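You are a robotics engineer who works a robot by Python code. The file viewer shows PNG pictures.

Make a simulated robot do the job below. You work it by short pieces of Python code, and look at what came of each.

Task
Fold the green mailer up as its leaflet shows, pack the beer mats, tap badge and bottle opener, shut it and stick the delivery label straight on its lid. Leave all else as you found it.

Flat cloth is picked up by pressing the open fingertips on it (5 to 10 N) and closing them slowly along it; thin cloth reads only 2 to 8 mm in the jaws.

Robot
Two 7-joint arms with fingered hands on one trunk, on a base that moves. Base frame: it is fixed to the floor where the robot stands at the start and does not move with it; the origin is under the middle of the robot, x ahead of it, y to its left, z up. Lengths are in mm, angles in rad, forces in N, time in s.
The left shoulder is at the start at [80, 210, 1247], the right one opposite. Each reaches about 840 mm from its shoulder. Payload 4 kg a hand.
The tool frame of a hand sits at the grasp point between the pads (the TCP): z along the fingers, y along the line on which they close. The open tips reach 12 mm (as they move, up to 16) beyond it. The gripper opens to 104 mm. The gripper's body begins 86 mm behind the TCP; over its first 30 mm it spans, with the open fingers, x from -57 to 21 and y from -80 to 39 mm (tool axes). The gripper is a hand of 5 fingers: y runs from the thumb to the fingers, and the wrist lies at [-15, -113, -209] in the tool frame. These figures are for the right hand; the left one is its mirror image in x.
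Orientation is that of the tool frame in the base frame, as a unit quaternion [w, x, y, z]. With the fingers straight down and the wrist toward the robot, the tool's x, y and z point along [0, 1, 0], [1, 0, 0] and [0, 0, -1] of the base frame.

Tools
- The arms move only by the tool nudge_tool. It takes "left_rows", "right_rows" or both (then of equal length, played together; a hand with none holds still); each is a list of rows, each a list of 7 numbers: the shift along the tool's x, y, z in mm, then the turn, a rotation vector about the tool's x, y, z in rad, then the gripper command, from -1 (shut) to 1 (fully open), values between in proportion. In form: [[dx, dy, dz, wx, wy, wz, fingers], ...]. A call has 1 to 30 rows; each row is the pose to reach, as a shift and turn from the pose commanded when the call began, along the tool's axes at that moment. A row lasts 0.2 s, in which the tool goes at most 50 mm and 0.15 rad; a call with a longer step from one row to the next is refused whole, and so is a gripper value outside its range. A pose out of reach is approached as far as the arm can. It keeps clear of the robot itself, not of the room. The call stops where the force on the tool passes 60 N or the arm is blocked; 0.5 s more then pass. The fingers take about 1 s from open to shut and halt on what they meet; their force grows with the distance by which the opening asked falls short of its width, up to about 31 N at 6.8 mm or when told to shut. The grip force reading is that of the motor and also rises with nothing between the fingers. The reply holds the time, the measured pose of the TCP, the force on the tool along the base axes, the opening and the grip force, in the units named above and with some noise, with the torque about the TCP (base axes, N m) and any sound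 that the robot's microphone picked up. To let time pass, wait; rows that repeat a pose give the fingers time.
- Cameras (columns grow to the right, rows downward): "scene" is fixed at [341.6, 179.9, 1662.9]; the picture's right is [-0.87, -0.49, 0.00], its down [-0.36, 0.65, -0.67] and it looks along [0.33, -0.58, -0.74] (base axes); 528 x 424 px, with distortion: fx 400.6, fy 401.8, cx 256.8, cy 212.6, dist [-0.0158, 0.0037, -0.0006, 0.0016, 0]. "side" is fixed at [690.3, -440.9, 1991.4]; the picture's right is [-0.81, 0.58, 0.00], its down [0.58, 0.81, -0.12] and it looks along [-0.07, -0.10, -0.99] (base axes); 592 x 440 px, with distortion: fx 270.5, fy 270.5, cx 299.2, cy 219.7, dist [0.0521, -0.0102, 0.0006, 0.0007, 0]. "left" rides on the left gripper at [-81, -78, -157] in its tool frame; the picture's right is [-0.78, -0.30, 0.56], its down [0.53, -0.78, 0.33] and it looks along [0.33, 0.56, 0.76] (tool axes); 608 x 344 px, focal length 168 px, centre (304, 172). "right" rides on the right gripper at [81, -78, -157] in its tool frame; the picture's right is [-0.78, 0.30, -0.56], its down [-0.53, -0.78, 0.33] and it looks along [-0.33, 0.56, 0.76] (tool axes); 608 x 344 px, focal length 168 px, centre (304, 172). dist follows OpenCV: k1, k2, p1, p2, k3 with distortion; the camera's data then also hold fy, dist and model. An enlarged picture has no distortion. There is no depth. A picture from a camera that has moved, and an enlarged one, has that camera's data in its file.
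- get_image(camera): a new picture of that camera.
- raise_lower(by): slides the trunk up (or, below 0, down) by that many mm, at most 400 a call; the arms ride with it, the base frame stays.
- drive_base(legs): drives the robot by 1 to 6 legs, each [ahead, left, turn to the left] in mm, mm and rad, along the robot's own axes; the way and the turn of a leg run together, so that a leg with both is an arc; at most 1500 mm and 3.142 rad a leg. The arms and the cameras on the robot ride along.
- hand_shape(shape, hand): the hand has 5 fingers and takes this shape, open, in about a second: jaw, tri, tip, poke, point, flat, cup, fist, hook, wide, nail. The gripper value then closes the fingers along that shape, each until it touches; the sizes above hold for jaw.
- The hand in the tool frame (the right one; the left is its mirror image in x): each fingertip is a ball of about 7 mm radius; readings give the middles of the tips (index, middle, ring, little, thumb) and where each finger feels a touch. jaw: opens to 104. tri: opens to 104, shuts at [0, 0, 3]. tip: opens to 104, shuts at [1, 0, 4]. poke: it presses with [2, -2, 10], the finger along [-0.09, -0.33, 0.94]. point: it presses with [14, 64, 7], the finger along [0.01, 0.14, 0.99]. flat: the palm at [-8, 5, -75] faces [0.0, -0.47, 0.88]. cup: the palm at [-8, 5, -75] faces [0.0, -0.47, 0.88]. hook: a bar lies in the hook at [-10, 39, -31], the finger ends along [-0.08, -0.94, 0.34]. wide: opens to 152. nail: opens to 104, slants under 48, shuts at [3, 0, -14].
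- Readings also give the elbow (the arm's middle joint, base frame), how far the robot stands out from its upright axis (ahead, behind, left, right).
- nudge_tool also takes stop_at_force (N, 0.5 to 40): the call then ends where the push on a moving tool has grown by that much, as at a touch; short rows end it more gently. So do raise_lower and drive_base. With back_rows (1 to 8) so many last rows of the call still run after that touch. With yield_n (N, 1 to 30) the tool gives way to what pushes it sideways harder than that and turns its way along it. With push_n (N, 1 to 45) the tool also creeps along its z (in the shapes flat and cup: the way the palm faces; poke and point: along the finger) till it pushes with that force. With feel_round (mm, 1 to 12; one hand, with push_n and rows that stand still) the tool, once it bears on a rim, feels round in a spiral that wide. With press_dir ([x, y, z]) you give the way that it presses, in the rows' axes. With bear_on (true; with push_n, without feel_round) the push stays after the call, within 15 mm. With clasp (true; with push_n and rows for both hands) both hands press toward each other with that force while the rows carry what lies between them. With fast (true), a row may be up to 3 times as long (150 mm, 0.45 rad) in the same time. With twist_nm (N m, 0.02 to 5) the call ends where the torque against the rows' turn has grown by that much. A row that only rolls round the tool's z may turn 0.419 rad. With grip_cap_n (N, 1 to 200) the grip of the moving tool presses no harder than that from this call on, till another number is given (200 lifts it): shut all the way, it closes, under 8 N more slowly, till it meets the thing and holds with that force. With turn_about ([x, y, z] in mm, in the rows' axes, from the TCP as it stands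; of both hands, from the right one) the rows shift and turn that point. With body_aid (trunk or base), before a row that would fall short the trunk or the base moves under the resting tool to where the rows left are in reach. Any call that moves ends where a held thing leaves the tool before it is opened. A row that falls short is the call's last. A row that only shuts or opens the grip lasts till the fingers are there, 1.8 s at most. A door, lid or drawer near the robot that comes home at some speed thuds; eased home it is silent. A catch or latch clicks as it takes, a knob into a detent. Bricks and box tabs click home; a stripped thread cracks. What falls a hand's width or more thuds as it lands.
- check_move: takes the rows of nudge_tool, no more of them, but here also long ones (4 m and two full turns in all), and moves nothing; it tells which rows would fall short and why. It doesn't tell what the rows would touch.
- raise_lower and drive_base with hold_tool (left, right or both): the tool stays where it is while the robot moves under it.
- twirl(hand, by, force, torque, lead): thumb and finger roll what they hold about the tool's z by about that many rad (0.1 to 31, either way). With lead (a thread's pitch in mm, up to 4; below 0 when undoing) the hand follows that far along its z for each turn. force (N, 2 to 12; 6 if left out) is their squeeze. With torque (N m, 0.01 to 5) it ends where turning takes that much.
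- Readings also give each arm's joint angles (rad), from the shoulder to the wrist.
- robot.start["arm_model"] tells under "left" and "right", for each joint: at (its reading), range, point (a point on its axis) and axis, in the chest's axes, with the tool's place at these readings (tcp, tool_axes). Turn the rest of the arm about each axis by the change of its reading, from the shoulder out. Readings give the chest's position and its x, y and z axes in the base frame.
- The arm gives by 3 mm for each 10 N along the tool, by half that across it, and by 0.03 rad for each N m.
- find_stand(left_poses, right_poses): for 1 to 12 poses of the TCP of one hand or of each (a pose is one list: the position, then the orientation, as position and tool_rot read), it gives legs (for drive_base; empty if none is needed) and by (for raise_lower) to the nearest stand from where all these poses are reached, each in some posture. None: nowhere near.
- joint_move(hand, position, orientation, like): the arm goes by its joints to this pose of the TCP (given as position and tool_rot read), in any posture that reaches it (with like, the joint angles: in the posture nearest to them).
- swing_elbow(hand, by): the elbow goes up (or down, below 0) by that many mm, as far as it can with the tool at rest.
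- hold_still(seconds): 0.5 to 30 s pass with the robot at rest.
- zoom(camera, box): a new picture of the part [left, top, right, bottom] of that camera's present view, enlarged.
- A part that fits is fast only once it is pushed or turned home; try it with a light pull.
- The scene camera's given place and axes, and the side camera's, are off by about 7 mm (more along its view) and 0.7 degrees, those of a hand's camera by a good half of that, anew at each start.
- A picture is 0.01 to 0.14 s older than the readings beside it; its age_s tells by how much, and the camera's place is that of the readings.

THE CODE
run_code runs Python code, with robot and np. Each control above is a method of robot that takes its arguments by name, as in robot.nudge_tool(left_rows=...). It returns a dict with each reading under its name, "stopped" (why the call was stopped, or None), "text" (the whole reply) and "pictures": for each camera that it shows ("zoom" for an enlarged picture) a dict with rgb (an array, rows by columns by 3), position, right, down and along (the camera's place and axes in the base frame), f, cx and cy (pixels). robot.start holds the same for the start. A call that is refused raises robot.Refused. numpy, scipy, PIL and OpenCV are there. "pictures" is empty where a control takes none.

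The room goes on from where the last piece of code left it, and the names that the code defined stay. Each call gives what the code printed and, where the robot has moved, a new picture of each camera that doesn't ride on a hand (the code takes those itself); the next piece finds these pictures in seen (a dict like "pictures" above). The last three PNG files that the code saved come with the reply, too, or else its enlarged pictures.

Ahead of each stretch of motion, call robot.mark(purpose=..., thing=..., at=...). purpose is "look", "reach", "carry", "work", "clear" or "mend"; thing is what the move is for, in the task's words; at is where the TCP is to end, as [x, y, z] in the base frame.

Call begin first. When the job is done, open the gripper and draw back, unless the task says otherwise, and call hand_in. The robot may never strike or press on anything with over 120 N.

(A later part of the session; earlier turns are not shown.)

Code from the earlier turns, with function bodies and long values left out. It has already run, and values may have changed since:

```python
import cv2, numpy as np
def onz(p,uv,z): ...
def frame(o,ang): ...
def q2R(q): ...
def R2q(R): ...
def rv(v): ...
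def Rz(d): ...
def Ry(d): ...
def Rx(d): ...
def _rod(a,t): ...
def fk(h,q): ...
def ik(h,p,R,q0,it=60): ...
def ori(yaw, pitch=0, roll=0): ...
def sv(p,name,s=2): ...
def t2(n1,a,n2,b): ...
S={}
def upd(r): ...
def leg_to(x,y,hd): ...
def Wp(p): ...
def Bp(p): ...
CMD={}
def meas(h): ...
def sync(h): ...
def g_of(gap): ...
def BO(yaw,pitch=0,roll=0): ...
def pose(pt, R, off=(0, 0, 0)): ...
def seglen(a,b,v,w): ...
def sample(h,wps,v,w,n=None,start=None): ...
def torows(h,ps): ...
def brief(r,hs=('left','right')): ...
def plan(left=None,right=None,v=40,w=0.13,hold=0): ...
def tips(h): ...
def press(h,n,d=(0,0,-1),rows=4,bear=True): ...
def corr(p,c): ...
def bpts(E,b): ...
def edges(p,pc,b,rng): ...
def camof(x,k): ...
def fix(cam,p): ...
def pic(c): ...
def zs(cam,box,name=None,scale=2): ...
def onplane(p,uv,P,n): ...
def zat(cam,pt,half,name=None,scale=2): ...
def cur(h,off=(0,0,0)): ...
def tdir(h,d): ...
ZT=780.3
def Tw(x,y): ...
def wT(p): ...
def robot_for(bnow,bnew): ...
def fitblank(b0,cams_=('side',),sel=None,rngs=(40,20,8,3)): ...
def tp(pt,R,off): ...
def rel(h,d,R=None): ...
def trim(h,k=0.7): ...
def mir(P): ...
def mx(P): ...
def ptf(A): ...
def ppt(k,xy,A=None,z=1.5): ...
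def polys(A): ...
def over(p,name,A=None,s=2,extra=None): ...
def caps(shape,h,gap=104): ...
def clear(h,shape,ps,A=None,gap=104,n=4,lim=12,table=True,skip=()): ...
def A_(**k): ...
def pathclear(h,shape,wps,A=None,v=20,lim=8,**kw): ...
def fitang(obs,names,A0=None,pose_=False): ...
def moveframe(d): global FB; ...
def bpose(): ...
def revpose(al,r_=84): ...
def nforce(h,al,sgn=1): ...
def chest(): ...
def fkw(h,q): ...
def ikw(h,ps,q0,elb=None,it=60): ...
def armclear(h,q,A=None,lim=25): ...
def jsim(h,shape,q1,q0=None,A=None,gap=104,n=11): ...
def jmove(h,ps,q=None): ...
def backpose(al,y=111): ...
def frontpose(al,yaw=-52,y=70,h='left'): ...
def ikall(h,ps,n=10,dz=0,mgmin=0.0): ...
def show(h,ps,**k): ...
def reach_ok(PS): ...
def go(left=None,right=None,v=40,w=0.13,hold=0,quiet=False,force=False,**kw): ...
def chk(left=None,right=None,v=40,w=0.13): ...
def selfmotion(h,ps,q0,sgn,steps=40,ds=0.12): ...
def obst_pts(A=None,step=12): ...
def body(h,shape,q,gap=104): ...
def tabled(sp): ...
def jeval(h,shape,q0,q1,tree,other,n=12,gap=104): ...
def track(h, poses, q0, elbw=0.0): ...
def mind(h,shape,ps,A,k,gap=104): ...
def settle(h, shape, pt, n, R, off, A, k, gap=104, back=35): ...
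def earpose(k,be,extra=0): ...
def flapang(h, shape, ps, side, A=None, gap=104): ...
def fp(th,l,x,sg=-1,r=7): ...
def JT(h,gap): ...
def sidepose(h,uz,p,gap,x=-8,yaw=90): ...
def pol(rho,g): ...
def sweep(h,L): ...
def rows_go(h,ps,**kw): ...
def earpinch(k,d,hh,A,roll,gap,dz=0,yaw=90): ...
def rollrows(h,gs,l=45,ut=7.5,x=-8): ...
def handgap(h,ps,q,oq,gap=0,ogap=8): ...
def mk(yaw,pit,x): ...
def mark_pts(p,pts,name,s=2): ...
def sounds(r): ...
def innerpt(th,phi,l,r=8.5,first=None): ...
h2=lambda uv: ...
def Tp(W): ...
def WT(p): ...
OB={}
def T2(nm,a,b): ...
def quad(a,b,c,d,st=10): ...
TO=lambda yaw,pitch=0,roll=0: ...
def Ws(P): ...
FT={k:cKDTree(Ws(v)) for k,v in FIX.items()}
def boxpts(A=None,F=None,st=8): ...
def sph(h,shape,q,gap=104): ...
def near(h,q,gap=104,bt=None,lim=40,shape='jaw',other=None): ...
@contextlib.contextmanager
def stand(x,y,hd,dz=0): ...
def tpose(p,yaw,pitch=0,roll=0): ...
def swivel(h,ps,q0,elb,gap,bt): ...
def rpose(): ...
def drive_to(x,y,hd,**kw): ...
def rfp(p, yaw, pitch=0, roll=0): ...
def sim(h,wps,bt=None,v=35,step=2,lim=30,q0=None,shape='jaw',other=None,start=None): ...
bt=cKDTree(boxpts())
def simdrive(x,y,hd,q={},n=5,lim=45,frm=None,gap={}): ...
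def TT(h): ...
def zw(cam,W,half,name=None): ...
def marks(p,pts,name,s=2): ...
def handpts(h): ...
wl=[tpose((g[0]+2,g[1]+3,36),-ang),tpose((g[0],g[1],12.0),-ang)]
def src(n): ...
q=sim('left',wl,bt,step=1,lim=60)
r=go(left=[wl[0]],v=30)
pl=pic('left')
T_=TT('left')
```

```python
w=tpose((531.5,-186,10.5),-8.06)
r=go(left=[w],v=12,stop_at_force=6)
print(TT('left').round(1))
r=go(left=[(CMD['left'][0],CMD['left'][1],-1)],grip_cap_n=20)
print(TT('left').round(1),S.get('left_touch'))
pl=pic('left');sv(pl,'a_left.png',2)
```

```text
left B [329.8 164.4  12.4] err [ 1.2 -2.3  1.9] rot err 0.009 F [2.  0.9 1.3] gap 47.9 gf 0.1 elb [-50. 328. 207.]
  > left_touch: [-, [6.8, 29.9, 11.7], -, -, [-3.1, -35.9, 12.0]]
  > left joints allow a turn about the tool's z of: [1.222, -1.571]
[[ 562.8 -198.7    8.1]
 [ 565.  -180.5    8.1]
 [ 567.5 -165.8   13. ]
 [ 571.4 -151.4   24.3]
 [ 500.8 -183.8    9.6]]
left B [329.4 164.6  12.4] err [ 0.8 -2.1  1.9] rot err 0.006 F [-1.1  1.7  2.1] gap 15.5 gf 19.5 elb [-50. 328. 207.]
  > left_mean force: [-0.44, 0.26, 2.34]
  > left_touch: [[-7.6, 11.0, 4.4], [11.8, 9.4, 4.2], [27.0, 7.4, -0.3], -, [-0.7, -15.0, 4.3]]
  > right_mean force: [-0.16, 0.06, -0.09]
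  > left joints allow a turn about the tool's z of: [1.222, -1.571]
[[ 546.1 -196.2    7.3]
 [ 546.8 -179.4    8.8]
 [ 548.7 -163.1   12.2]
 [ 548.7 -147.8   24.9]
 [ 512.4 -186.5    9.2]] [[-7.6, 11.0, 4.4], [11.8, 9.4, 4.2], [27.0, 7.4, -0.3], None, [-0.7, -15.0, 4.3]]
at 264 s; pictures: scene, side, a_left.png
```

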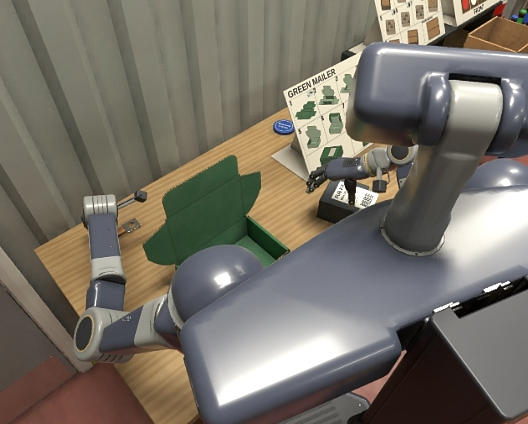

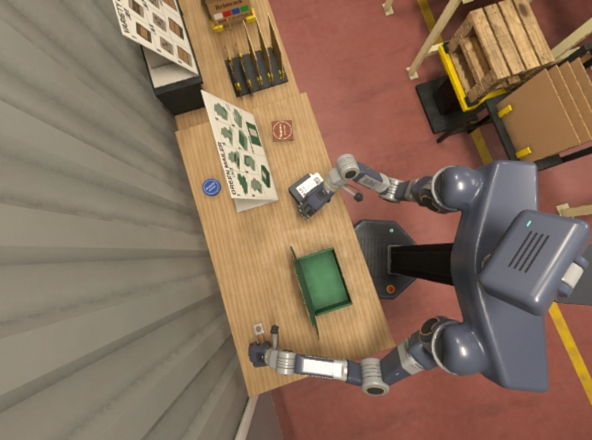

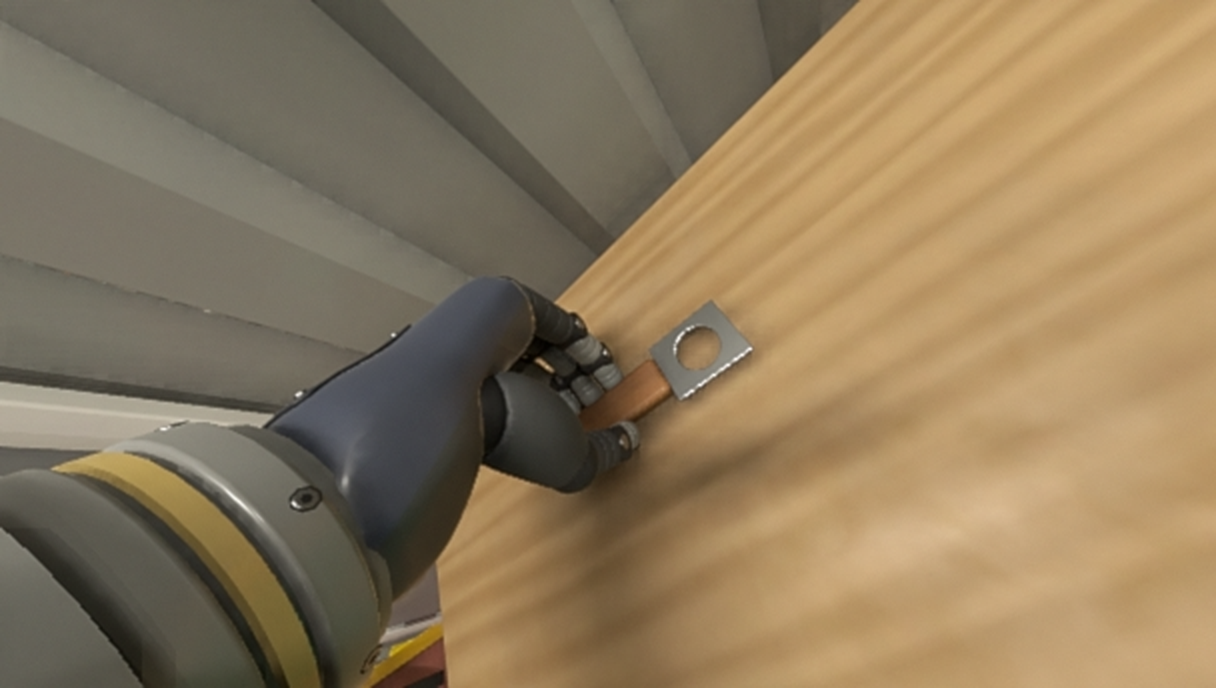

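```python
wl=[tpose((528,-180,45),-8),tpose((440,-95,105),-12),tpose((310,-55,125),-25),tpose((200,-90,128),-50),tpose((185,-190,128),-78),pose((2,58,115),BO(-90)),pose((4,56,45),BO(-90)),pose((4,56,14),BO(-90))]
q=sim('left',wl,bt,step=1,lim=45)
print(q.round(2))
# opener pose in hand
for uv in [(650,350),(711,301),(753,348),(679,400)]:
    W=onz(pl,h2(uv),ZT+8); print(Tp(W).round(0),(meas('left')[1].T@(W-meas('left')[0])).round(0))
```

```text
[ 528. -180.   45.] e0 m0.96 elb [155.  -9. 214.] table:34(mid2)
  [ 506. -159.   60.] e0 m0.87 elb [135.  10. 208.] 
  [ 483. -137.   75.] e0 m0.76 elb [115.  27. 204.] 
  [ 461. -115.   91.] e0 m0.66 elb [ 95.  40. 200.] 
  [438. -94. 105.] e0 m0.56 elb [ 75.  52. 198.] 
  [405. -84. 110.] e0 m0.44 elb [ 47.  57. 189.] 
  [372. -74. 115.] e0 m0.32 elb [ 20.  56. 178.] 
  [339. -64. 120.] e0 m0.23 elb [ -4.  43. 161.] 
  [307. -56. 125.] e0 m0.18 elb [-19.  15. 141.] 
  [274. -66. 126.] e0 m0.18 elb [-27. -14. 125.] 
  [241. -77. 127.] e0 m0.12 elb [-34. -38. 115.] 
  [209. -87. 128.] e0 m0.01 elb [-43. -55. 110.] 
  [ 197. -109.  128.] e0 m0.01 elb [-50. -47. 112.] 
  [ 193. -136.  128.] e0 m0.01 elb [-45. -43. 113.] 
  [ 189. -162.  128.] e0 m0.06 elb [-41. -26. 119.] box:42(lit0)
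  [ 185. -188.  128.] e0 m0.13 elb [-31.  -3. 130.] 
  [ 191. -222.  124.] e0 m0.24 elb [ -8.  12. 141.] box:36(mid2)
  [ 197. -256.  120.] e0 m0.33 elb [ 22.  17. 150.] box:34(th2)
  [ 204. -290.  115.] e0 m0.40 elb [ 55.  14. 159.] box:32(palm)
  [ 205. -294.   83.] e0 m0.46 elb [ 37.   9. 149.] box:28(palm)
  [ 206. -295.   49.] e0 m0.45 elb [ 17.   5. 141.] box:21(th0) table:38(mid2)
  [ 206. -295.   14.] e0 m0.36 elb [  0.   2. 136.] box:2(mid2) table:3(mid2)
[ 1.51  0.5  -1.64  1.88  1.02 -1.4  -0.9 ]
[ 545. -223.    8.] [-33.  17.   4.]
[ 544. -266.    8.] [-75.  22.   4.]
[ 509. -265.    8.] [-79. -12.   4.]
[ 511. -221.    8.] [-36. -17.   4.]
at 264 s; pictures: none, as the robot has not moved
```

```python
wl=[tpose((528,-180,45),-8),tpose((440,-85,100),-25),tpose((310,-55,118),-60),tpose((218,-90,118),-82),tpose((198,-190,118),-90),pose((6,56,110),BO(-90))]
q=sim('left',wl,bt,step=1,lim=45)
from scipy.spatial import cKDTree
op=np.array([[-79,-12,4],[-75,22,4],[-36,-17,4],[-33,17,4],[55,-20,6],[55,4,6]],float)
print([int(bt.query(x[0]+op@x[1].T)[0].min()) for x in sample('left',wl,35,.13)])
print(reach_ok(plan(wl,None,35,.13)))
```

```text
[ 528. -180.   44.] e0 m0.96 elb [155.  -9. 214.] table:33(mid2)
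  [ 507. -157.   58.] e0 m0.87 elb [135.  12. 209.] 
  [ 486. -134.   71.] e0 m0.75 elb [115.  30. 206.] 
  [ 464. -111.   85.] e0 m0.64 elb [ 95.  45. 205.] 
  [443. -88.  98.] e0 m0.54 elb [ 76.  58. 205.] 
  [416. -80. 103.] e0 m0.46 elb [ 58.  65. 201.] 
  [389. -73. 107.] e0 m0.39 elb [ 41.  68. 197.] 
  [362. -67. 111.] e0 m0.32 elb [ 26.  70. 192.] 
  [335. -61. 115.] e0 m0.27 elb [ 13.  68. 187.] 
  [308. -56. 118.] e0 m0.23 elb [  3.  65. 181.] 
  [277. -67. 118.] e0 m0.19 elb [ -9.  56. 172.] 
  [247. -79. 118.] e0 m0.14 elb [-20.  50. 165.] 
  [218. -92. 118.] e0 m0.08 elb [-32.  46. 161.] 
  [ 211. -125.  118.] e0 m0.11 elb [-28.  44. 159.] box:36(lit0)
  [ 204. -159.  118.] e0 m0.15 elb [-19.  44. 161.] box:29(palm)
  [ 198. -193.  118.] e0 m0.22 elb [ -6.  46. 164.] box:36(palm)
  [ 202. -227.  115.] e0 m0.33 elb [ 15.  43. 166.] box:27(mid2)
  [ 205. -261.  113.] e0 m0.41 elb [ 39.  36. 168.] box:29(th2)
  [ 208. -295.  110.] e0 m0.47 elb [ 64.  25. 170.] box:27(palm)
[222, 195, 170, 145, 123, 96, 78, 67, 63, 79, 93, 103, 95, 64, 40, 31, 28, 26, 22]
(True, 'every row is in reach\nleft fingertips at the last pose, as now bent (base frame): [[686.0, -253.0, 886.0], [703.0, -256.0, 887.0], [719.0, -260.0, 891.0], [734.0, -263.0, 903.0], [701.0, -222.0, 888.0]]')
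at 264 s; pictures: scene, side
```

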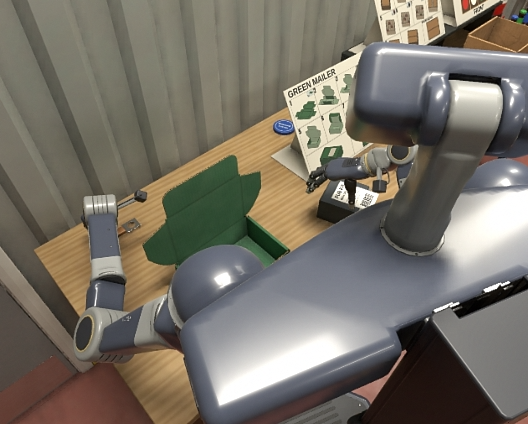

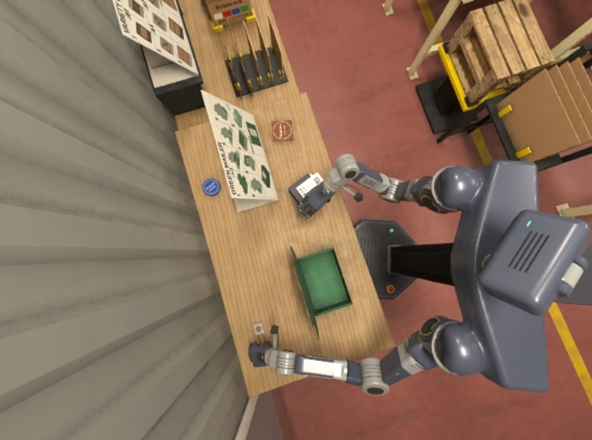

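```python
robot.mark(purpose='carry',thing='bottle opener',at=[float(x) for x in Wp((14,56,14))])
r=go(left=[tpose((530,-184,25),-8),wl[0]],v=18)
pl=pic('left');sv(pl,'a_left.png',2)
print(S['left_force'],S['left_torque'])
```

```text
left B [326.3 169.4  45.7] err [ 1.3 -3.3  0.7] rot err 0.008 F [ 0.   0.2 -0.3] gap 15.2 gf 19.6 elb [-49. 339. 211.]
  > left_touch: [[-5.8, 9.7, 3.4], [9.8, 8.8, 4.3], [27.0, 7.0, 0.6], -, [-1.0, -14.6, 2.8]]
  > left joints allow a turn about the tool's z of: [1.222, -1.745]
[0.1, 0.2, -0.3] [0.02, 0.02, 0.01]
at 265 s; pictures: scene, side, a_left.png
```

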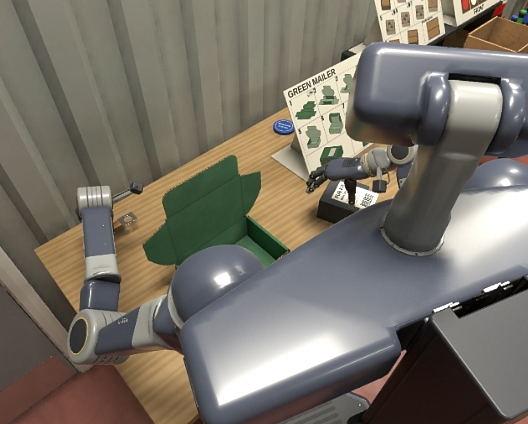

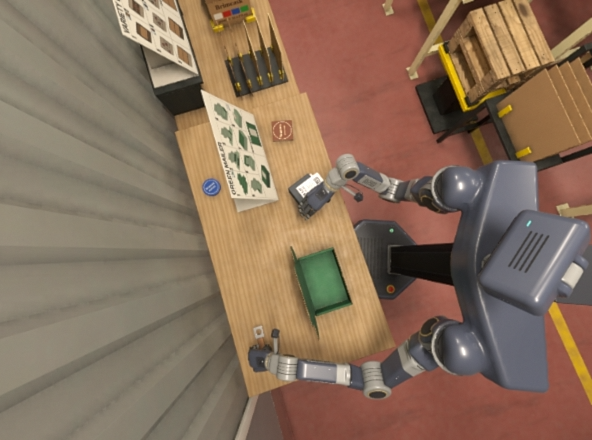

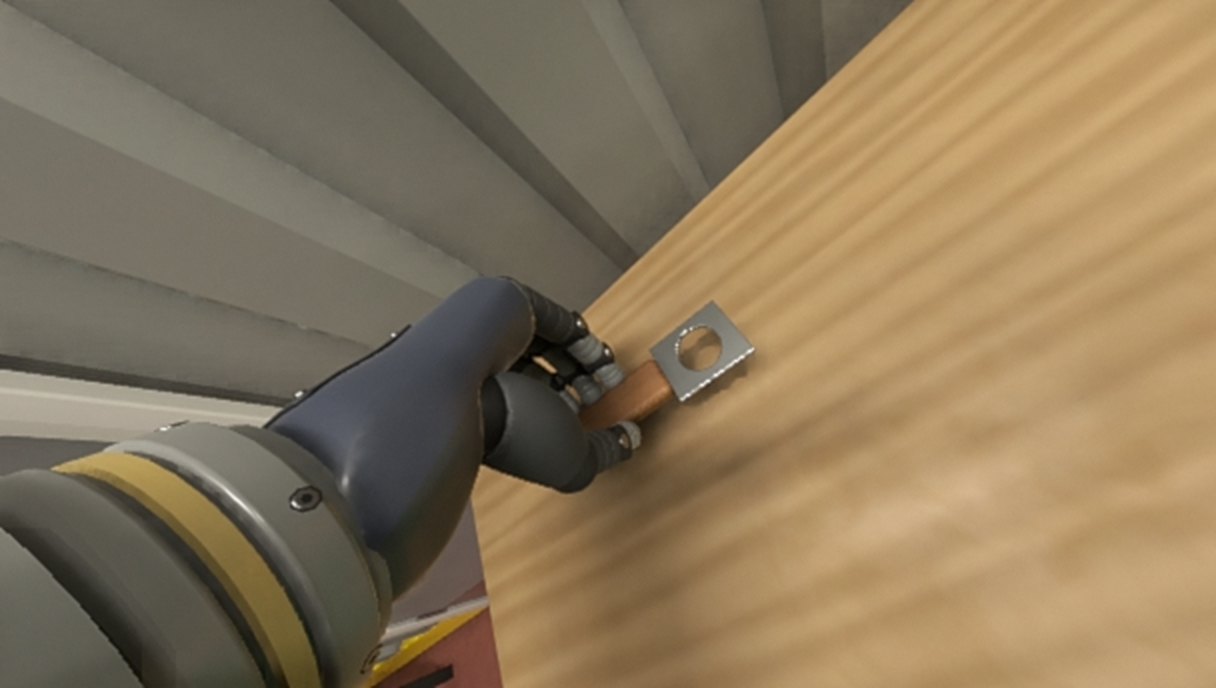

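```python
wl2=wl[1:-1]+[pose((9,56,110),BO(-90)),pose((10,56,96),BO(-90))]
r=go(left=wl2,v=38)
pl=pic('left');sv(pl,'a_left.png',2)
zat('side',(0,20,60),200,'a_side.png')
```

```text
left B [12.  52.6 97.3] err [ 2.  -3.4  1.3] rot err 0.009 F [-0.6 -0.6  0.5] gap 14.8 gf 20.1 elb [-147.  372.  166.]
  > left_touch: [[-7.3, 10.1, 4.4], [11.5, 8.4, 4.0], [26.6, 7.1, 0.6], -, [0.9, -14.7, 3.1]]
  > left joints allow a turn about the tool's z of: [3.142, -3.142]
at 269 s; pictures: scene, side, a_left.png, a_side.png
```

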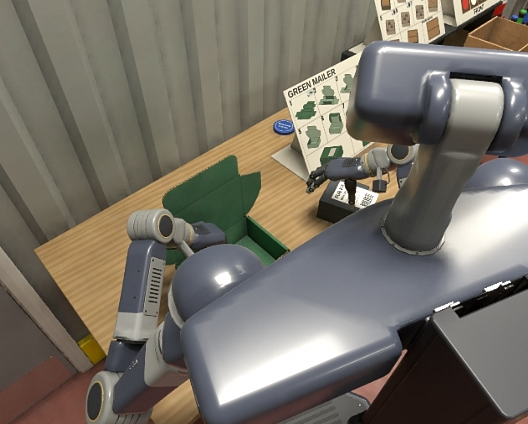

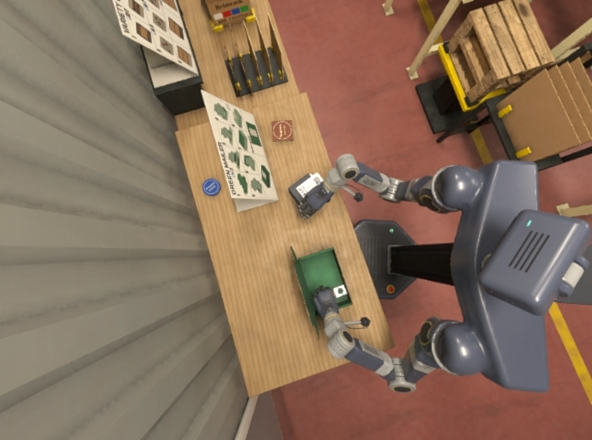

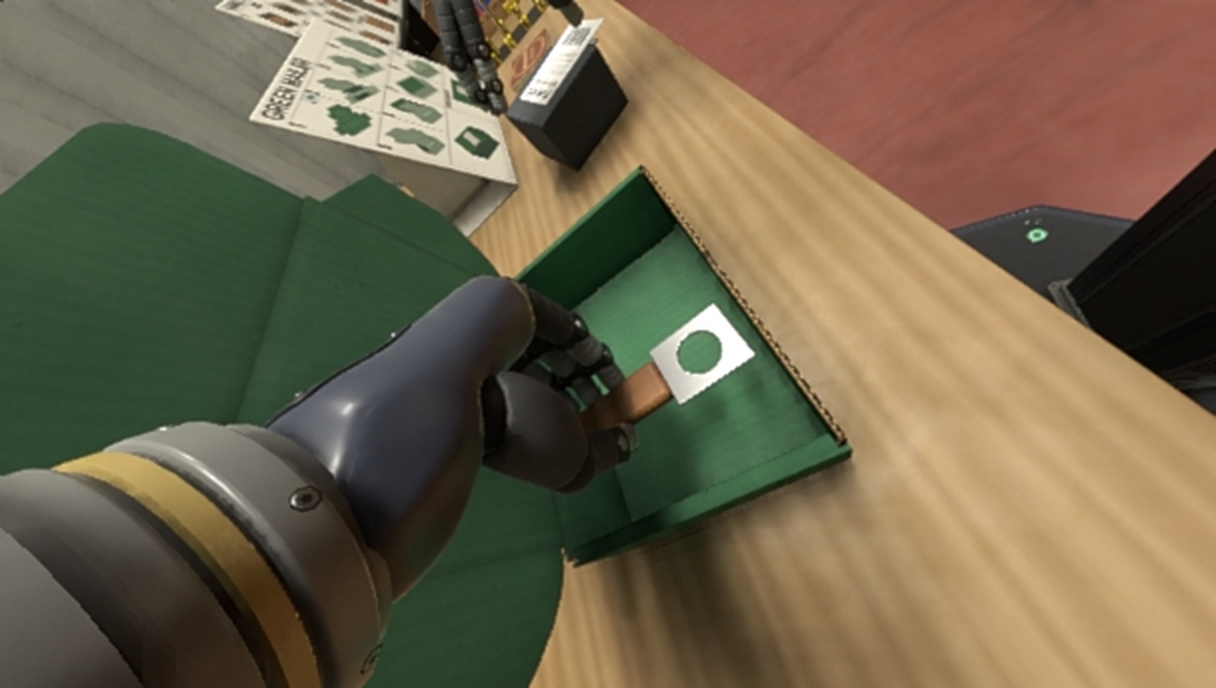

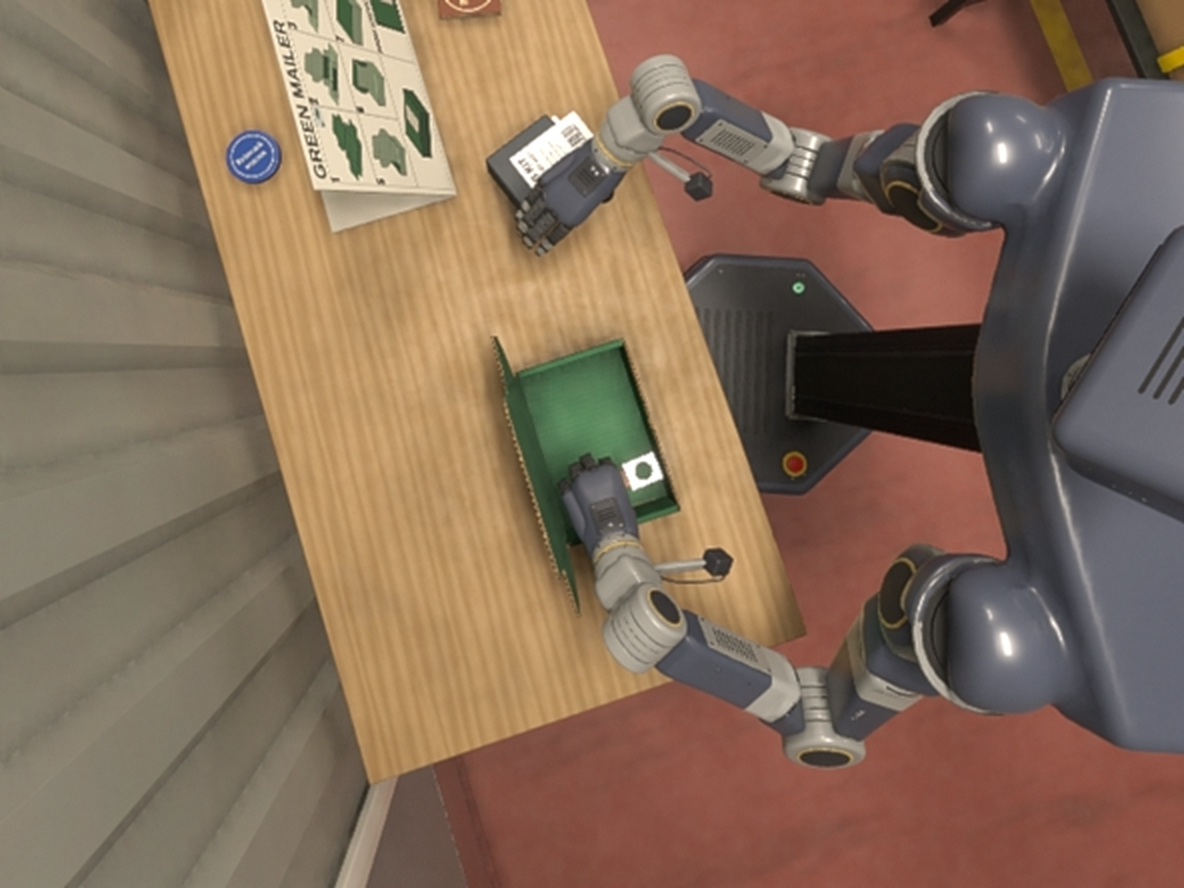

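```python
r=go(left=[pose((12,60,84),BO(-90)),pose((12,62,14),BO(-90))],v=25,stop_at_force=3)
pl=pic('left');sv(pl,'a_left.png',2)
print(tips('left').round(0))
```

```text
left B [11.  61.5 16.8] err [-1.  -0.5  2.8] rot err 0.007 F [ 1.2 -0.4  0.2] gap 14.9 gf 20.0 elb [-198.  363.  147.]
  > left_touch: [[-5.2, 9.1, 4.2], [10.1, 8.2, 4.2], [28.2, 7.1, 0.6], -, [0.9, -14.6, 3.4]]
  > left joints allow a turn about the tool's z of: [3.142, -3.142]
  > stopped in row 4 (left hand): the force on the tool changed by as much as was asked; the commanded pose now lies on the row's line, as far along as the tool got
STOPPED stopped in row 4 (left hand): the force on the tool changed by as much as was asked; the commanded pose now lies on the row's line, as far along as the tool got
[[ 6. 48. 13.]
 [21. 49. 13.]
 [39. 48. 17.]
 [53. 51. 29.]
 [11. 81. 14.]]
at 273 s; pictures: scene, side, a_left.png
```

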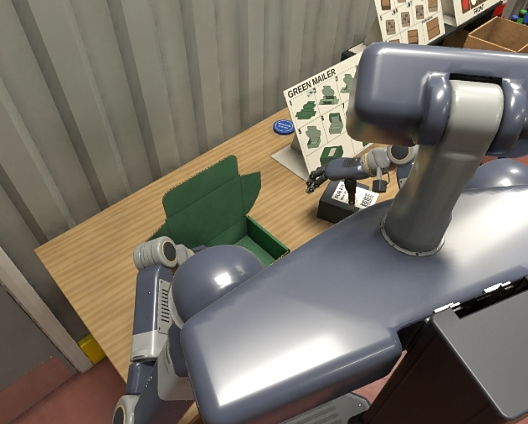

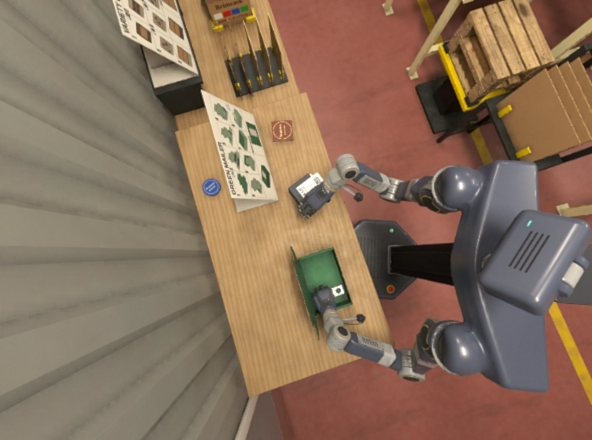

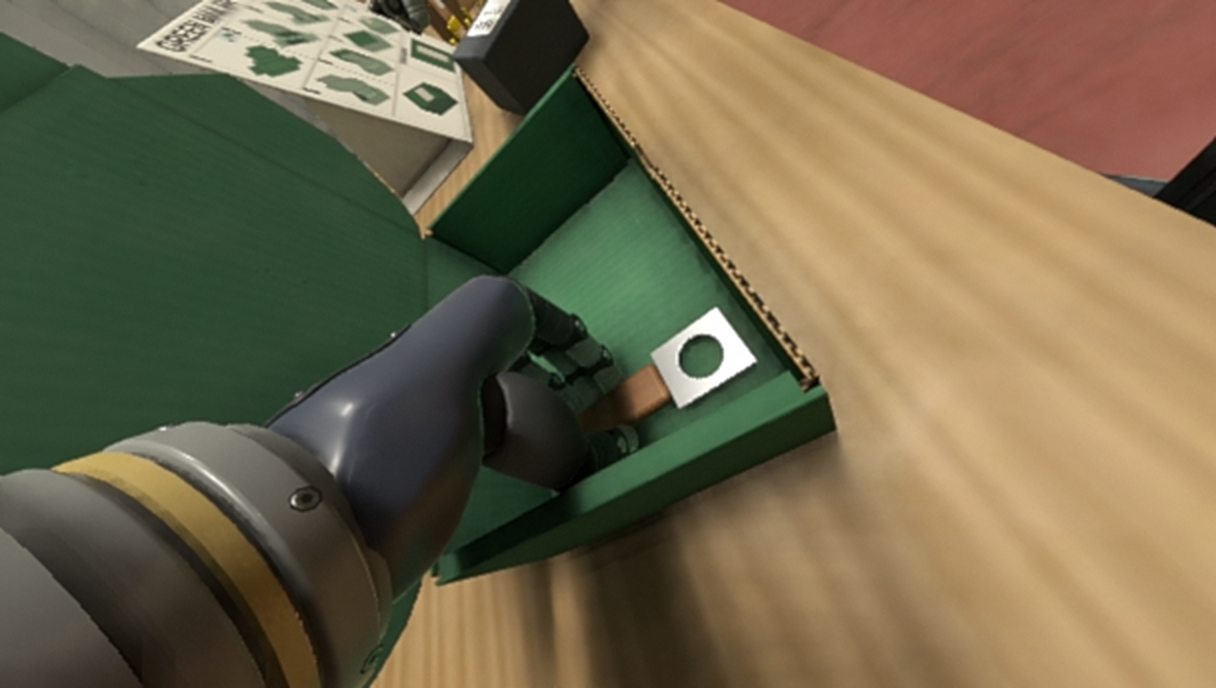

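```python
print(FT.keys())
for k,t in FT.items():
    P=np.array([Tp(x) for x in t.data]);print(k,P.min(0).round(0),P.max(0).round(0))
print(S['stands out'],S['chest position'],S['trunk travel left (down, up)'])
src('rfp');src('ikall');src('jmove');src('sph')
print({k:Tp(v).round(0) for k,v in OB.items()} if isinstance(next(iter(OB.values())),np.ndarray) else OB)
```

```text
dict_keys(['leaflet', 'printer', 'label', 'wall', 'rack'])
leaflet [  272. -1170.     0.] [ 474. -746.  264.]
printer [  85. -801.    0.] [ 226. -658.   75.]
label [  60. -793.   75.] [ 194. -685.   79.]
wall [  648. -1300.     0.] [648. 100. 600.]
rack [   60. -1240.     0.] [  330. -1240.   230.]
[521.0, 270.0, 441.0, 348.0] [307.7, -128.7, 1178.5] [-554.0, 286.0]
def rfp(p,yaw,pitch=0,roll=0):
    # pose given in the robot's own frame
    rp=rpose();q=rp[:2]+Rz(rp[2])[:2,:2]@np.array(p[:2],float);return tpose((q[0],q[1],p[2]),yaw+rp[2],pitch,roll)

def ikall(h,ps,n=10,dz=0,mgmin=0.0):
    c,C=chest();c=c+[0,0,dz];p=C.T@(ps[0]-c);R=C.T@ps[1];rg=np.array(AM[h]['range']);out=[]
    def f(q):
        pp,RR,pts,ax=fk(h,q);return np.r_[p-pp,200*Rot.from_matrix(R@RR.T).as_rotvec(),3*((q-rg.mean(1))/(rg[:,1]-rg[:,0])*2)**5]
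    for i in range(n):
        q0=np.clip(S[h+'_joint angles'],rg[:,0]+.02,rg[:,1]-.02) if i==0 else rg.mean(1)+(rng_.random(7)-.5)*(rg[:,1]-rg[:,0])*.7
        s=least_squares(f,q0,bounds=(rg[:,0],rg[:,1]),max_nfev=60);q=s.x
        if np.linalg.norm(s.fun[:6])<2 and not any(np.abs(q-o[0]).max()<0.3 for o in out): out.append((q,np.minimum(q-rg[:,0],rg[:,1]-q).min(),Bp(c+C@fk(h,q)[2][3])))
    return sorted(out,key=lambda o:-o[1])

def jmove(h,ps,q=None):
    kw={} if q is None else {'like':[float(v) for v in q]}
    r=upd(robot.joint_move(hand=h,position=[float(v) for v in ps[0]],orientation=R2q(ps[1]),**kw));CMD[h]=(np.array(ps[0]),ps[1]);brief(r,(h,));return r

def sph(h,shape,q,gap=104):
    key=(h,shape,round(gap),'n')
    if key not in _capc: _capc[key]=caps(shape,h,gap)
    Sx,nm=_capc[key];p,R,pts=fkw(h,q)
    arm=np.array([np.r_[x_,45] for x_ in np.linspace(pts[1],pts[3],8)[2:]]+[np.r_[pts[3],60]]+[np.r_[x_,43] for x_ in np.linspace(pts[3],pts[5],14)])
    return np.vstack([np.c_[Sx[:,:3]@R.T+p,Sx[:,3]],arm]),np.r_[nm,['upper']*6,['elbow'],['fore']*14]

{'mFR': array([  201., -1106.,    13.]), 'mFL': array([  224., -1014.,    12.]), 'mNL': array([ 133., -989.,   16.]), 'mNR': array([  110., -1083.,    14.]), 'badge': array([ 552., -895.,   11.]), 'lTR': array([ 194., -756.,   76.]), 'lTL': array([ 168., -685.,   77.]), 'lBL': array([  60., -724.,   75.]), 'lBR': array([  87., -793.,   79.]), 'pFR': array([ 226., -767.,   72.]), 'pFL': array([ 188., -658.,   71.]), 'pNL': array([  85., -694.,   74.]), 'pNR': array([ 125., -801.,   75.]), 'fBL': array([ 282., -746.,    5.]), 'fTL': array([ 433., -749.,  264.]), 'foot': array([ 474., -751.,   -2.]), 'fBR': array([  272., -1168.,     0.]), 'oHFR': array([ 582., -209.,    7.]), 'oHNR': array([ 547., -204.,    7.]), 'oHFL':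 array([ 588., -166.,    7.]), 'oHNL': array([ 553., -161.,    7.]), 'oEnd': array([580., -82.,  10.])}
at 273 s; pictures: none, as the robot has not moved
```

```python
print(TT('right').round(0))
ST2=(-85,-462,-60)
def at_stand(st,p,yaw,pitch=0,roll=0):
    # table pose at stand st -> same robot-frame pose now
    d=Rz(-st[2])[:2,:2]@(np.array(p[:2],float)-np.array(st[:2]));return rfp((d[0],d[1],p[2]),yaw-st[2],pitch,roll)
pL=at_stand(ST2,(535,-800,345),-90);pR=at_stand(ST2,(60,-985,150),-14)
print(Tp(pL[0]).round(0),Tp(pR[0]).round(0))
wl=[pose((8,62,105),BO(-90))+(g_of(36),),tpose((195,-275,250),-80)+(g_of(70),),tpose((240,-240,345),-70)+(1,),pL+(1,)]
qL=sim('left',wl,bt,step=2,lim=60)
print(qL.round(2))
wr=[(CMD['right'][0]+[0,0,45],CMD['right'][1]),pR]
qR=sim('right',wr,bt,step=2,lim=60)
print(qR.round(2))
simdrive(*ST2,q={'left':qL,'right':qR},n=6,lim=80,gap={'left':104})
with stand(*ST2):
    print('L down');q2=sim('left',[tpose((552,-870,200),-90),tpose((552,-895,60),-90),tpose((552,-895,11),-90)],bt,step=1,lim=70,q0=qL,start=tpose((535,-800,345),-90))
    print(q2.round(2))
    print('R down');q3=sim('right',[tpose((160,-1046,70),-14),tpose((167,-1048,12),-14)],bt,step=2,lim=70,q0=qR,start=tpose((60,-985,150),-14))
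```

```text
[[ 195. -615.  132.]
 [ 203. -630.  131.]
 [ 210. -644.  135.]
 [ 209. -662.  152.]
 [  91. -668.  117.]]
[ 497. -181.  345.] [ 240. -621.  150.]
  [ 212. -289.   51.] e0 m0.46 elb [ 27.  21. 153.] box:18(th0) table:40(mid2)
  [ 209. -287.  118.] e0 m0.48 elb [ 66.  35. 179.] box:26(palm)
  [ 202. -281.  185.] e0 m0.43 elb [101.  51. 216.] box:37(palm)
  [ 196. -274.  252.] e0 m0.40 elb [135.  67. 272.] box:43(lit1)
  [ 223. -253.  310.] e0 m0.38 elb [145.  83. 327.] box:29(lit2)
  [ 266. -234.  345.] e0 m0.38 elb [146.  91. 365.] box:39(mid2)
  [ 332. -219.  345.] e0 m0.43 elb [153.  86. 377.] 
  [ 398. -203.  345.] e0 m0.48 elb [168.  73. 389.] 
  [ 464. -188.  345.] e0 m0.52 elb [189.  50. 404.] 
  [ 497. -181.  345.] e0 m0.51 elb [200.  34. 412.] 
[ 0.93  1.65 -1.05  0.97  1.63 -1.47 -0.46]
  [ 145. -643.  156.] e0 m0.28 elb [-164. -643.  123.] 
  [ 185. -634.  163.] e0 m0.34 elb [-135. -677.  146.] 
  [ 240. -621.  150.] e0 m0.42 elb [ -92. -693.  172.] box:58(idx1)
[ 0.54  0.77 -0.71  1.64  0.84 -1.59 -0.34]
[-199. -301.  -22.] L wall:74(lit1) | R box:52(idx1) printer:71(th2) label:79(th2)
[-176. -334.  -29.] L wall:44(lit1) | R label:64(th2) printer:68(th2) leaflet:75(lit2)
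[-153. -366.  -37.] L wall:28(lit1) | R label:64(th2) printer:66(th2)
[-130. -398.  -45.] L wall:26(lit0) box:71(upper) | R 
[-108. -430.  -52.] L wall:36(lit0) box:69(upper) | R 
[ -85. -462.  -60.] L wall:47(wrist) box:67(upper) | R 
L down
  [ 538. -814.  316.] e0 m0.56 elb [ 436. -454.  399.] wall:45(wrist) box:60(upper)
  [ 542. -828.  288.] e0 m0.60 elb [ 435. -463.  386.] wall:42(wrist) box:53(upper)
  [ 545. -842.  259.] e0 m0.65 elb [ 432. -473.  373.] wall:38(wrist) box:47(upper)
  [ 548. -856.  230.] e0 m0.69 elb [ 429. -485.  361.] wall:35(wrist) box:41(upper)
  [ 552. -869.  201.] e0 m0.72 elb [ 424. -498.  350.] wall:32(wrist) box:38(upper)
  [ 552. -875.  170.] e0 m0.68 elb [ 420. -503.  336.] wall:32(wrist) box:32(upper) leaflet:56(cam)
  [ 552. -881.  138.] e0 m0.64 elb [ 415. -509.  322.] box:26(upper) leaflet:29(cam) wall:31(wrist)
  [ 552. -887.  107.] e0 m0.57 elb [ 408. -518.  310.] leaflet:12(cam) box:22(upper) wall:31(wrist)
  [ 552. -892.   75.] e0 m0.49 elb [ 400. -529.  299.] leaflet:17(cam) box:20(upper) wall:32(wrist) table:64(mid2)
  [ 552. -895.   43.] e0 m0.39 elb [ 391. -540.  288.] box:21(upper) leaflet:30(cam) wall:31(wrist) table:32(mid2)
  [ 552. -895.   11.] e0 m0.27 elb [ 381. -553.  280.] table:0(mid2) box:24(upper) leaflet:24(cam) wall:32(wrist)
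[ 0.5   1.19 -1.12  0.3   1.58 -0.91 -0.99]
R down
  [  84. -999.  131.] e0 m0.51 elb [-233. -836.  177.] 
  [  131. -1028.    94.] e0 m0.69 elb [-205. -848.  189.] 
  [  163. -1047.    45.] e0 m0.87 elb [-181. -850.  195.] table:34(mid2) leaflet:59(idx2)
  [  167. -1048.    12.] e0 m0.88 elb [-177. -844.  190.] table:1(mid2) leaflet:42(idx2)
at 273 s; pictures: none, as the robot has not moved
```

```python
for ST in [(-85,-490,-60),(-95,-500,-58),(-100,-520,-55)]:
    print(ST)
    pL=at_stand(ST,(520,-790,335),-90)
    q,e,m=ikw('left',pL,qL)
    with stand(*ST):
        q2=sim('left',[tpose((548,-815,130),-90),tpose((552,-865,52),-90),tpose((552,-895,36),-90),tpose((552,-895,11),-90)],bt,step=2,lim=70,q0=q,start=tpose((520,-790,335),-90))
        print(q2.round(2))
```

```text
(-85, -490, -60)
  [ 524. -794.  303.] e0 m0.56 elb [ 436. -434.  375.] box:46(upper) wall:59(wrist)
  [ 533. -802.  238.] e0 m0.67 elb [ 431. -433.  340.] box:26(upper) wall:50(wrist)
  [ 542. -810.  174.] e0 m0.77 elb [ 424. -437.  309.] box:9(upper) wall:41(wrist) leaflet:59(cam)
  [ 549. -826.  113.] e0 m0.88 elb [ 415. -454.  285.] box:-2(upper) leaflet:10(cam) wall:35(wrist)
  [ 552. -862.   57.] e0 m0.75 elb [ 406. -494.  271.] box:2(upper) leaflet:25(cam) wall:31(wrist) table:46(mid2)
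  [ 552. -895.   11.] e0 m0.47 elb [ 391. -542.  265.] table:0(mid2) box:22(upper) leaflet:24(cam) wall:32(wrist)
[ 0.64  1.14 -1.15  0.51  1.51 -0.92 -0.9 ]
(-95, -500, -58)
  [ 524. -794.  303.] e0 m0.56 elb [ 425. -438.  376.] box:47(upper) wall:59(wrist)
  [ 533. -802.  238.] e0 m0.66 elb [ 420. -438.  342.] box:27(upper) wall:50(wrist)
  [ 542. -810.  174.] e0 m0.77 elb [ 413. -442.  311.] box:10(upper) wall:41(wrist) leaflet:59(cam)
  [ 549. -826.  113.] e0 m0.87 elb [ 405. -460.  287.] box:-2(upper) leaflet:10(cam) wall:35(wrist)
  [ 552. -862.   57.] e0 m0.69 elb [ 395. -501.  274.] box:6(upper) leaflet:25(cam) wall:31(wrist) table:46(mid2)
  [ 552. -895.   11.] e0 m0.39 elb [ 379. -552.  270.] table:0(mid2) leaflet:24(cam) wall:32(wrist) box:32(upper)
[ 0.58  1.16 -1.13  0.43  1.54 -0.93 -0.97]
(-100, -520, -55)
  [ 524. -794.  303.] e0 m0.56 elb [ 417. -441.  377.] box:49(upper) wall:59(wrist)
  [ 533. -802.  238.] e0 m0.66 elb [ 413. -441.  343.] box:28(upper) wall:50(wrist)
  [ 542. -810.  174.] e0 m0.76 elb [ 405. -446.  312.] box:8(upper) wall:41(wrist) leaflet:59(cam)
  [ 549. -826.  113.] e0 m0.86 elb [ 398. -464.  288.] box:-4(upper) leaflet:10(cam) wall:35(wrist)
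  [ 552. -862.   57.] e0 m0.68 elb [ 389. -506.  275.] box:8(upper) leaflet:25(cam) wall:31(wrist) table:46(mid2)
  [ 552. -895.   11.] e0 m0.38 elb [ 373. -557.  271.] table:0(mid2) leaflet:24(cam) wall:32(wrist) box:39(upper)
[ 0.54  1.16 -1.13  0.41  1.55 -0.94 -1.  ]
at 273 s; pictures: none, as the robot has not moved
```

```python
def near2(h,q,gap,key,part):
    sp,nm=sph(h,'jaw',q,gap);m=nm==part;t=FT[key] if key in FT else bt
    return (t.query(sp[m,:3])[0]-sp[m,3]).min()
for ST in [(-95,-500,-58),(-100,-520,-55),(-100,-545,-52)]:
  for yaw in (-90,-80):
    print(ST,yaw)
    x0=562 if yaw==-90 else 577
    st=tpose((530,-870,335),yaw);pL=at_stand(ST,(530,-870,335),yaw)
    q,e,m=ikw('left',pL,qL)
    with stand(*ST):
        q2=sim('left',[tpose((x0,-890,200),yaw),tpose((x0,-895,85),yaw),tpose((552,-895,36),yaw),tpose((552,-895,11),yaw)],bt,step=2,lim=70,q0=q,start=st)
        print(q2.round(2),'fore-leaflet',near2('left',q2,104,'leaflet','fore').round(0))
```

```text
(-95, -500, -58) -90
  [ 538. -875.  303.] e0 m0.59 elb [ 418. -524.  387.] wall:46(wrist) box:69(upper)
  [ 553. -884.  240.] e0 m0.69 elb [ 414. -529.  357.] wall:31(wrist) box:55(upper)
  [ 562. -891.  175.] e0 m0.61 elb [ 406. -536.  330.] wall:22(wrist) box:45(upper) leaflet:65(cam)
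  [ 562. -894.  109.] e0 m0.55 elb [ 396. -541.  301.] wall:22(wrist) leaflet:22(cam) box:35(upper)
  [ 554. -895.   44.] e0 m0.48 elb [ 383. -546.  274.] wall:30(wrist) box:30(upper) leaflet:32(cam) table:33(mid2)
  [ 552. -895.   11.] e0 m0.39 elb [ 375. -554.  264.] table:0(mid2) leaflet:24(cam) wall:32(wrist) box:33(upper)
[ 0.57  1.14 -1.03  0.43  1.45 -0.95 -0.97] fore-leaflet 43.0
(-95, -500, -58) -80
  [ 541. -875.  303.] e0 m0.60 elb [ 420. -514.  385.] wall:48(palm) box:65(upper)
  [ 563. -884.  240.] e0 m0.70 elb [ 415. -522.  356.] wall:26(palm) box:53(upper)
  [ 577. -891.  175.] e0 m0.65 elb [ 408. -531.  329.] wall:14(palm) box:42(upper) leaflet:66(cam)
  [ 577. -894.  107.] e0 m0.59 elb [ 397. -536.  299.] wall:12(palm) leaflet:23(cam) box:32(upper)
  [ 556. -895.   44.] e0 m0.61 elb [ 385. -531.  267.] leaflet:16(cam) box:19(upper) table:33(mid2) wall:33(palm)
  [ 552. -895.   11.] e0 m0.56 elb [ 377. -535.  254.] table:0(mid2) leaflet:5(cam) box:18(upper) wall:37(palm)
[ 0.63  1.1  -1.11  0.59  1.32 -0.87 -0.65] fore-leaflet 40.0
(-100, -520, -55) -90
  [ 538. -875.  303.] e0 m0.58 elb [ 411. -527.  388.] wall:46(wrist)
  [ 553. -884.  240.] e0 m0.68 elb [ 407. -533.  358.] wall:31(wrist) box:59(upper)
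  [ 562. -891.  175.] e0 m0.60 elb [ 400. -541.  331.] wall:22(wrist) box:50(upper) leaflet:65(cam)
  [ 562. -894.  109.] e0 m0.54 elb [ 390. -546.  302.] wall:22(wrist) leaflet:22(cam) box:42(upper)
  [ 554. -895.   44.] e0 m0.47 elb [ 377. -551.  275.] wall:30(wrist) leaflet:32(cam) table:33(mid2) box:35(upper)
  [ 552. -895.   11.] e0 m0.38 elb [ 369. -560.  265.] table:0(mid2) leaflet:24(cam) wall:32(wrist) box:38(upper)
[ 0.53  1.14 -1.03  0.41  1.46 -0.96 -1.  ] fore-leaflet 40.0
(-100, -520, -55) -80
  [ 541. -875.  303.] e0 m0.60 elb [ 413. -517.  385.] wall:48(palm) box:68(upper)
  [ 563. -884.  240.] e0 m0.70 elb [ 409. -526.  357.] wall:26(palm) box:56(upper)
  [ 577. -891.  175.] e0 m0.64 elb [ 401. -535.  330.] wall:14(palm) box:47(upper) leaflet:66(cam)
  [ 577. -894.  107.] e0 m0.58 elb [ 391. -540.  300.] wall:12(palm) leaflet:23(cam) box:38(upper)
  [ 556. -895.   44.] e0 m0.60 elb [ 378. -535.  267.] leaflet:16(cam) box:23(upper) table:33(mid2) wall:33(palm)
  [ 552. -895.   11.] e0 m0.55 elb [ 370. -540.  255.] table:0(mid2) leaflet:5(cam) box:23(upper) wall:37(palm)
[ 0.6   1.1  -1.1   0.58  1.33 -0.87 -0.68] fore-leaflet 37.0
(-100, -545, -52) -90
  [ 538. -875.  303.] e0 m0.57 elb [ 410. -528.  387.] wall:46(wrist)
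  [ 553. -884.  240.] e0 m0.68 elb [ 407. -534.  357.] wall:31(wrist) box:63(upper)
  [ 562. -891.  175.] e0 m0.64 elb [ 400. -541.  329.] wall:22(wrist) box:54(upper) leaflet:65(cam)
  [ 562. -894.  109.] e0 m0.58 elb [ 390. -546.  300.] wall:22(wrist) leaflet:22(cam) box:44(upper)
  [ 554. -895.   44.] e0 m0.52 elb [ 377. -551.  272.] wall:30(wrist) leaflet:32(cam) table:33(mid2) box:38(upper)
  [ 552. -895.   11.] e0 m0.43 elb [ 369. -559.  262.] table:0(mid2) leaflet:24(cam) wall:31(wrist) box:41(upper)
[ 0.53  1.13 -1.06  0.47  1.47 -0.97 -0.99] fore-leaflet 40.0
(-100, -545, -52) -80
  [ 541. -875.  303.] e0 m0.60 elb [ 412. -518.  384.] wall:48(palm)
  [ 563. -884.  240.] e0 m0.70 elb [ 408. -527.  356.] wall:26(palm) box:60(upper)
  [ 577. -891.  175.] e0 m0.68 elb [ 401. -536.  328.] wall:14(palm) box:51(upper) leaflet:66(cam)
  [ 577. -894.  107.] e0 m0.62 elb [ 390. -541.  298.] wall:12(palm) leaflet:23(cam) box:41(upper)
  [ 556. -895.   44.] e0 m0.65 elb [ 377. -536.  265.] leaflet:16(cam) box:26(upper) table:33(mid2) wall:33(palm)
  [ 552. -895.   11.] e0 m0.59 elb [ 370. -540.  253.] table:0(mid2) leaflet:5(cam) box:26(upper) wall:37(palm)
[ 0.59  1.09 -1.13  0.63  1.34 -0.88 -0.68] fore-leaflet 37.0
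at 273 s; pictures: none, as the robot has not moved
```

```python
ST2=(-100,-535,-53)
pL=at_stand(ST2,(490,-850,340),-90);pR=at_stand(ST2,(50,-1000,160),-14)
print(Tp(pL[0]).round(0),Tp(pR[0]).round(0))
wl=[pose((8,62,105),BO(-90))+(g_of(36),),tpose((190,-275,250),-85)+(g_of(70),),tpose((215,-255,340),-78)+(1,),tpose((300,-240,350),-70)+(1,),pL+(1,)]
qL=sim('left',wl,bt,step=2,lim=60)
wr=[(CMD['right'][0]+[0,0,45],CMD['right'][1]),pR]
qR=sim('right',wr,bt,step=2,lim=60)
simdrive(*ST2,q={'left':qL,'right':qR},n=6,lim=80,gap={'left':104})
with stand(*ST2):
    print('R down');q3=sim('right',[tpose((160,-1046,70),-14),tpose((167,-1048,12),-14)],bt,step=2,lim=70,q0=qR,start=tpose((50,-1000,160),-14))
print(reach_ok(plan(wl,wr,40,.13))[1][:200])
```

```text
[ 469. -262.  340.] [ 172. -620.  160.]
  [ 212. -289.   51.] e0 m0.46 elb [ 27.  21. 153.] box:19(th0) table:40(mid2)
  [ 208. -287.  120.] e0 m0.48 elb [ 67.  36. 180.] box:27(palm)
  [ 199. -281.  189.] e0 m0.42 elb [104.  52. 220.] box:41(palm)
  [ 192. -274.  257.] e0 m0.39 elb [137.  68. 277.] box:51(lit1)
  [ 210. -259.  322.] e0 m0.37 elb [152.  81. 339.] box:48(lit2)
  [ 264. -246.  346.] e0 m0.40 elb [154.  85. 369.] box:41(mid2)
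  [ 332. -244.  348.] e0 m0.45 elb [168.  73. 385.] 
  [ 401. -253.  344.] e0 m0.51 elb [192.  47. 398.] 
  [ 469. -262.  340.] e0 m0.52 elb [216.  10. 410.] 
  [ 145. -643.  159.] e0 m0.27 elb [-163. -645.  124.] 
  [ 172. -620.  160.] e0 m0.28 elb [-132. -675.  145.] 
[-199. -301.  -22.] L  | R 
[-179. -348.  -28.] L  | R label:75(th2) printer:77(th2)
[-159. -395.  -34.] L wall:80(lit1) | R label:73(th2) printer:77(mid2)
[-139. -442.  -40.] L box:68(elbow) wall:80(lit1) | R 
[-120. -488.  -47.] L box:68(upper) | R 
[-100. -535.  -53.] L box:74(upper) | R 
R down
  [   76. -1011.   139.] e0 m0.38 elb [-232. -886.  147.] 
  [  127. -1032.    97.] e0 m0.58 elb [-213. -894.  152.] 
  [  163. -1047.    46.] e0 m0.77 elb [-197. -895.  153.] table:35(mid2) leaflet:60(idx2)
  [  167. -1048.    12.] e0 m0.86 elb [-197. -886.  148.] table:1(mid2) leaflet:42(idx2)
every row is in reach
left fingertips at the last pose, as now bent (base frame): [[954.0, -301.0, 1116.0], [968.0, -297.0, 1116.0], [986.0, -293.0, 1120.0], [999.0, -286.0, 1132.0], [951.0, -267.0, 1
at 273 s; pictures: scene, side
```

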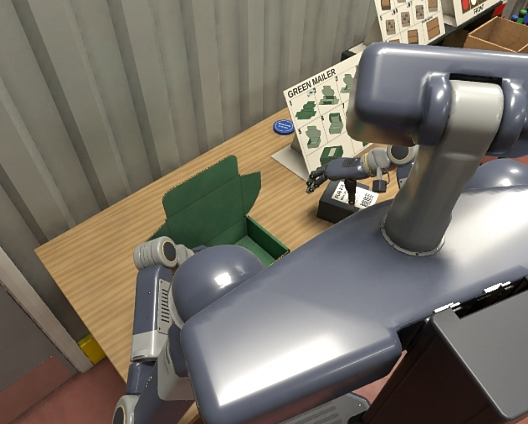

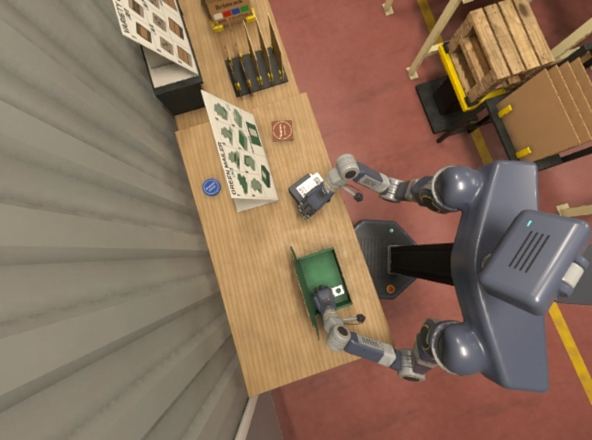

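```python
robot.mark(purpose='clear',thing='bottle opener',at=[float(x) for x in wl[0][0]])
r=go(left=[(CMD['left'][0],CMD['left'][1],g_of(36))],quiet=True,grip_cap_n=200)
r=go(left=[wl[0]],v=35)
pl=pic('left');sv(pl,'a_left.png',2)
```

```text
left B [ 10.7  61.5 105.7] err [ 2.7 -0.5  0.7] rot err 0.008 F [-0.8 -0.6  0.3] gap 38.0 gf 0.0 elb [-149.  375.  166.]
  > left joints allow a turn about the tool's z of: [3.142, -1.745]
at 276 s; pictures: scene, side, a_left.png
```

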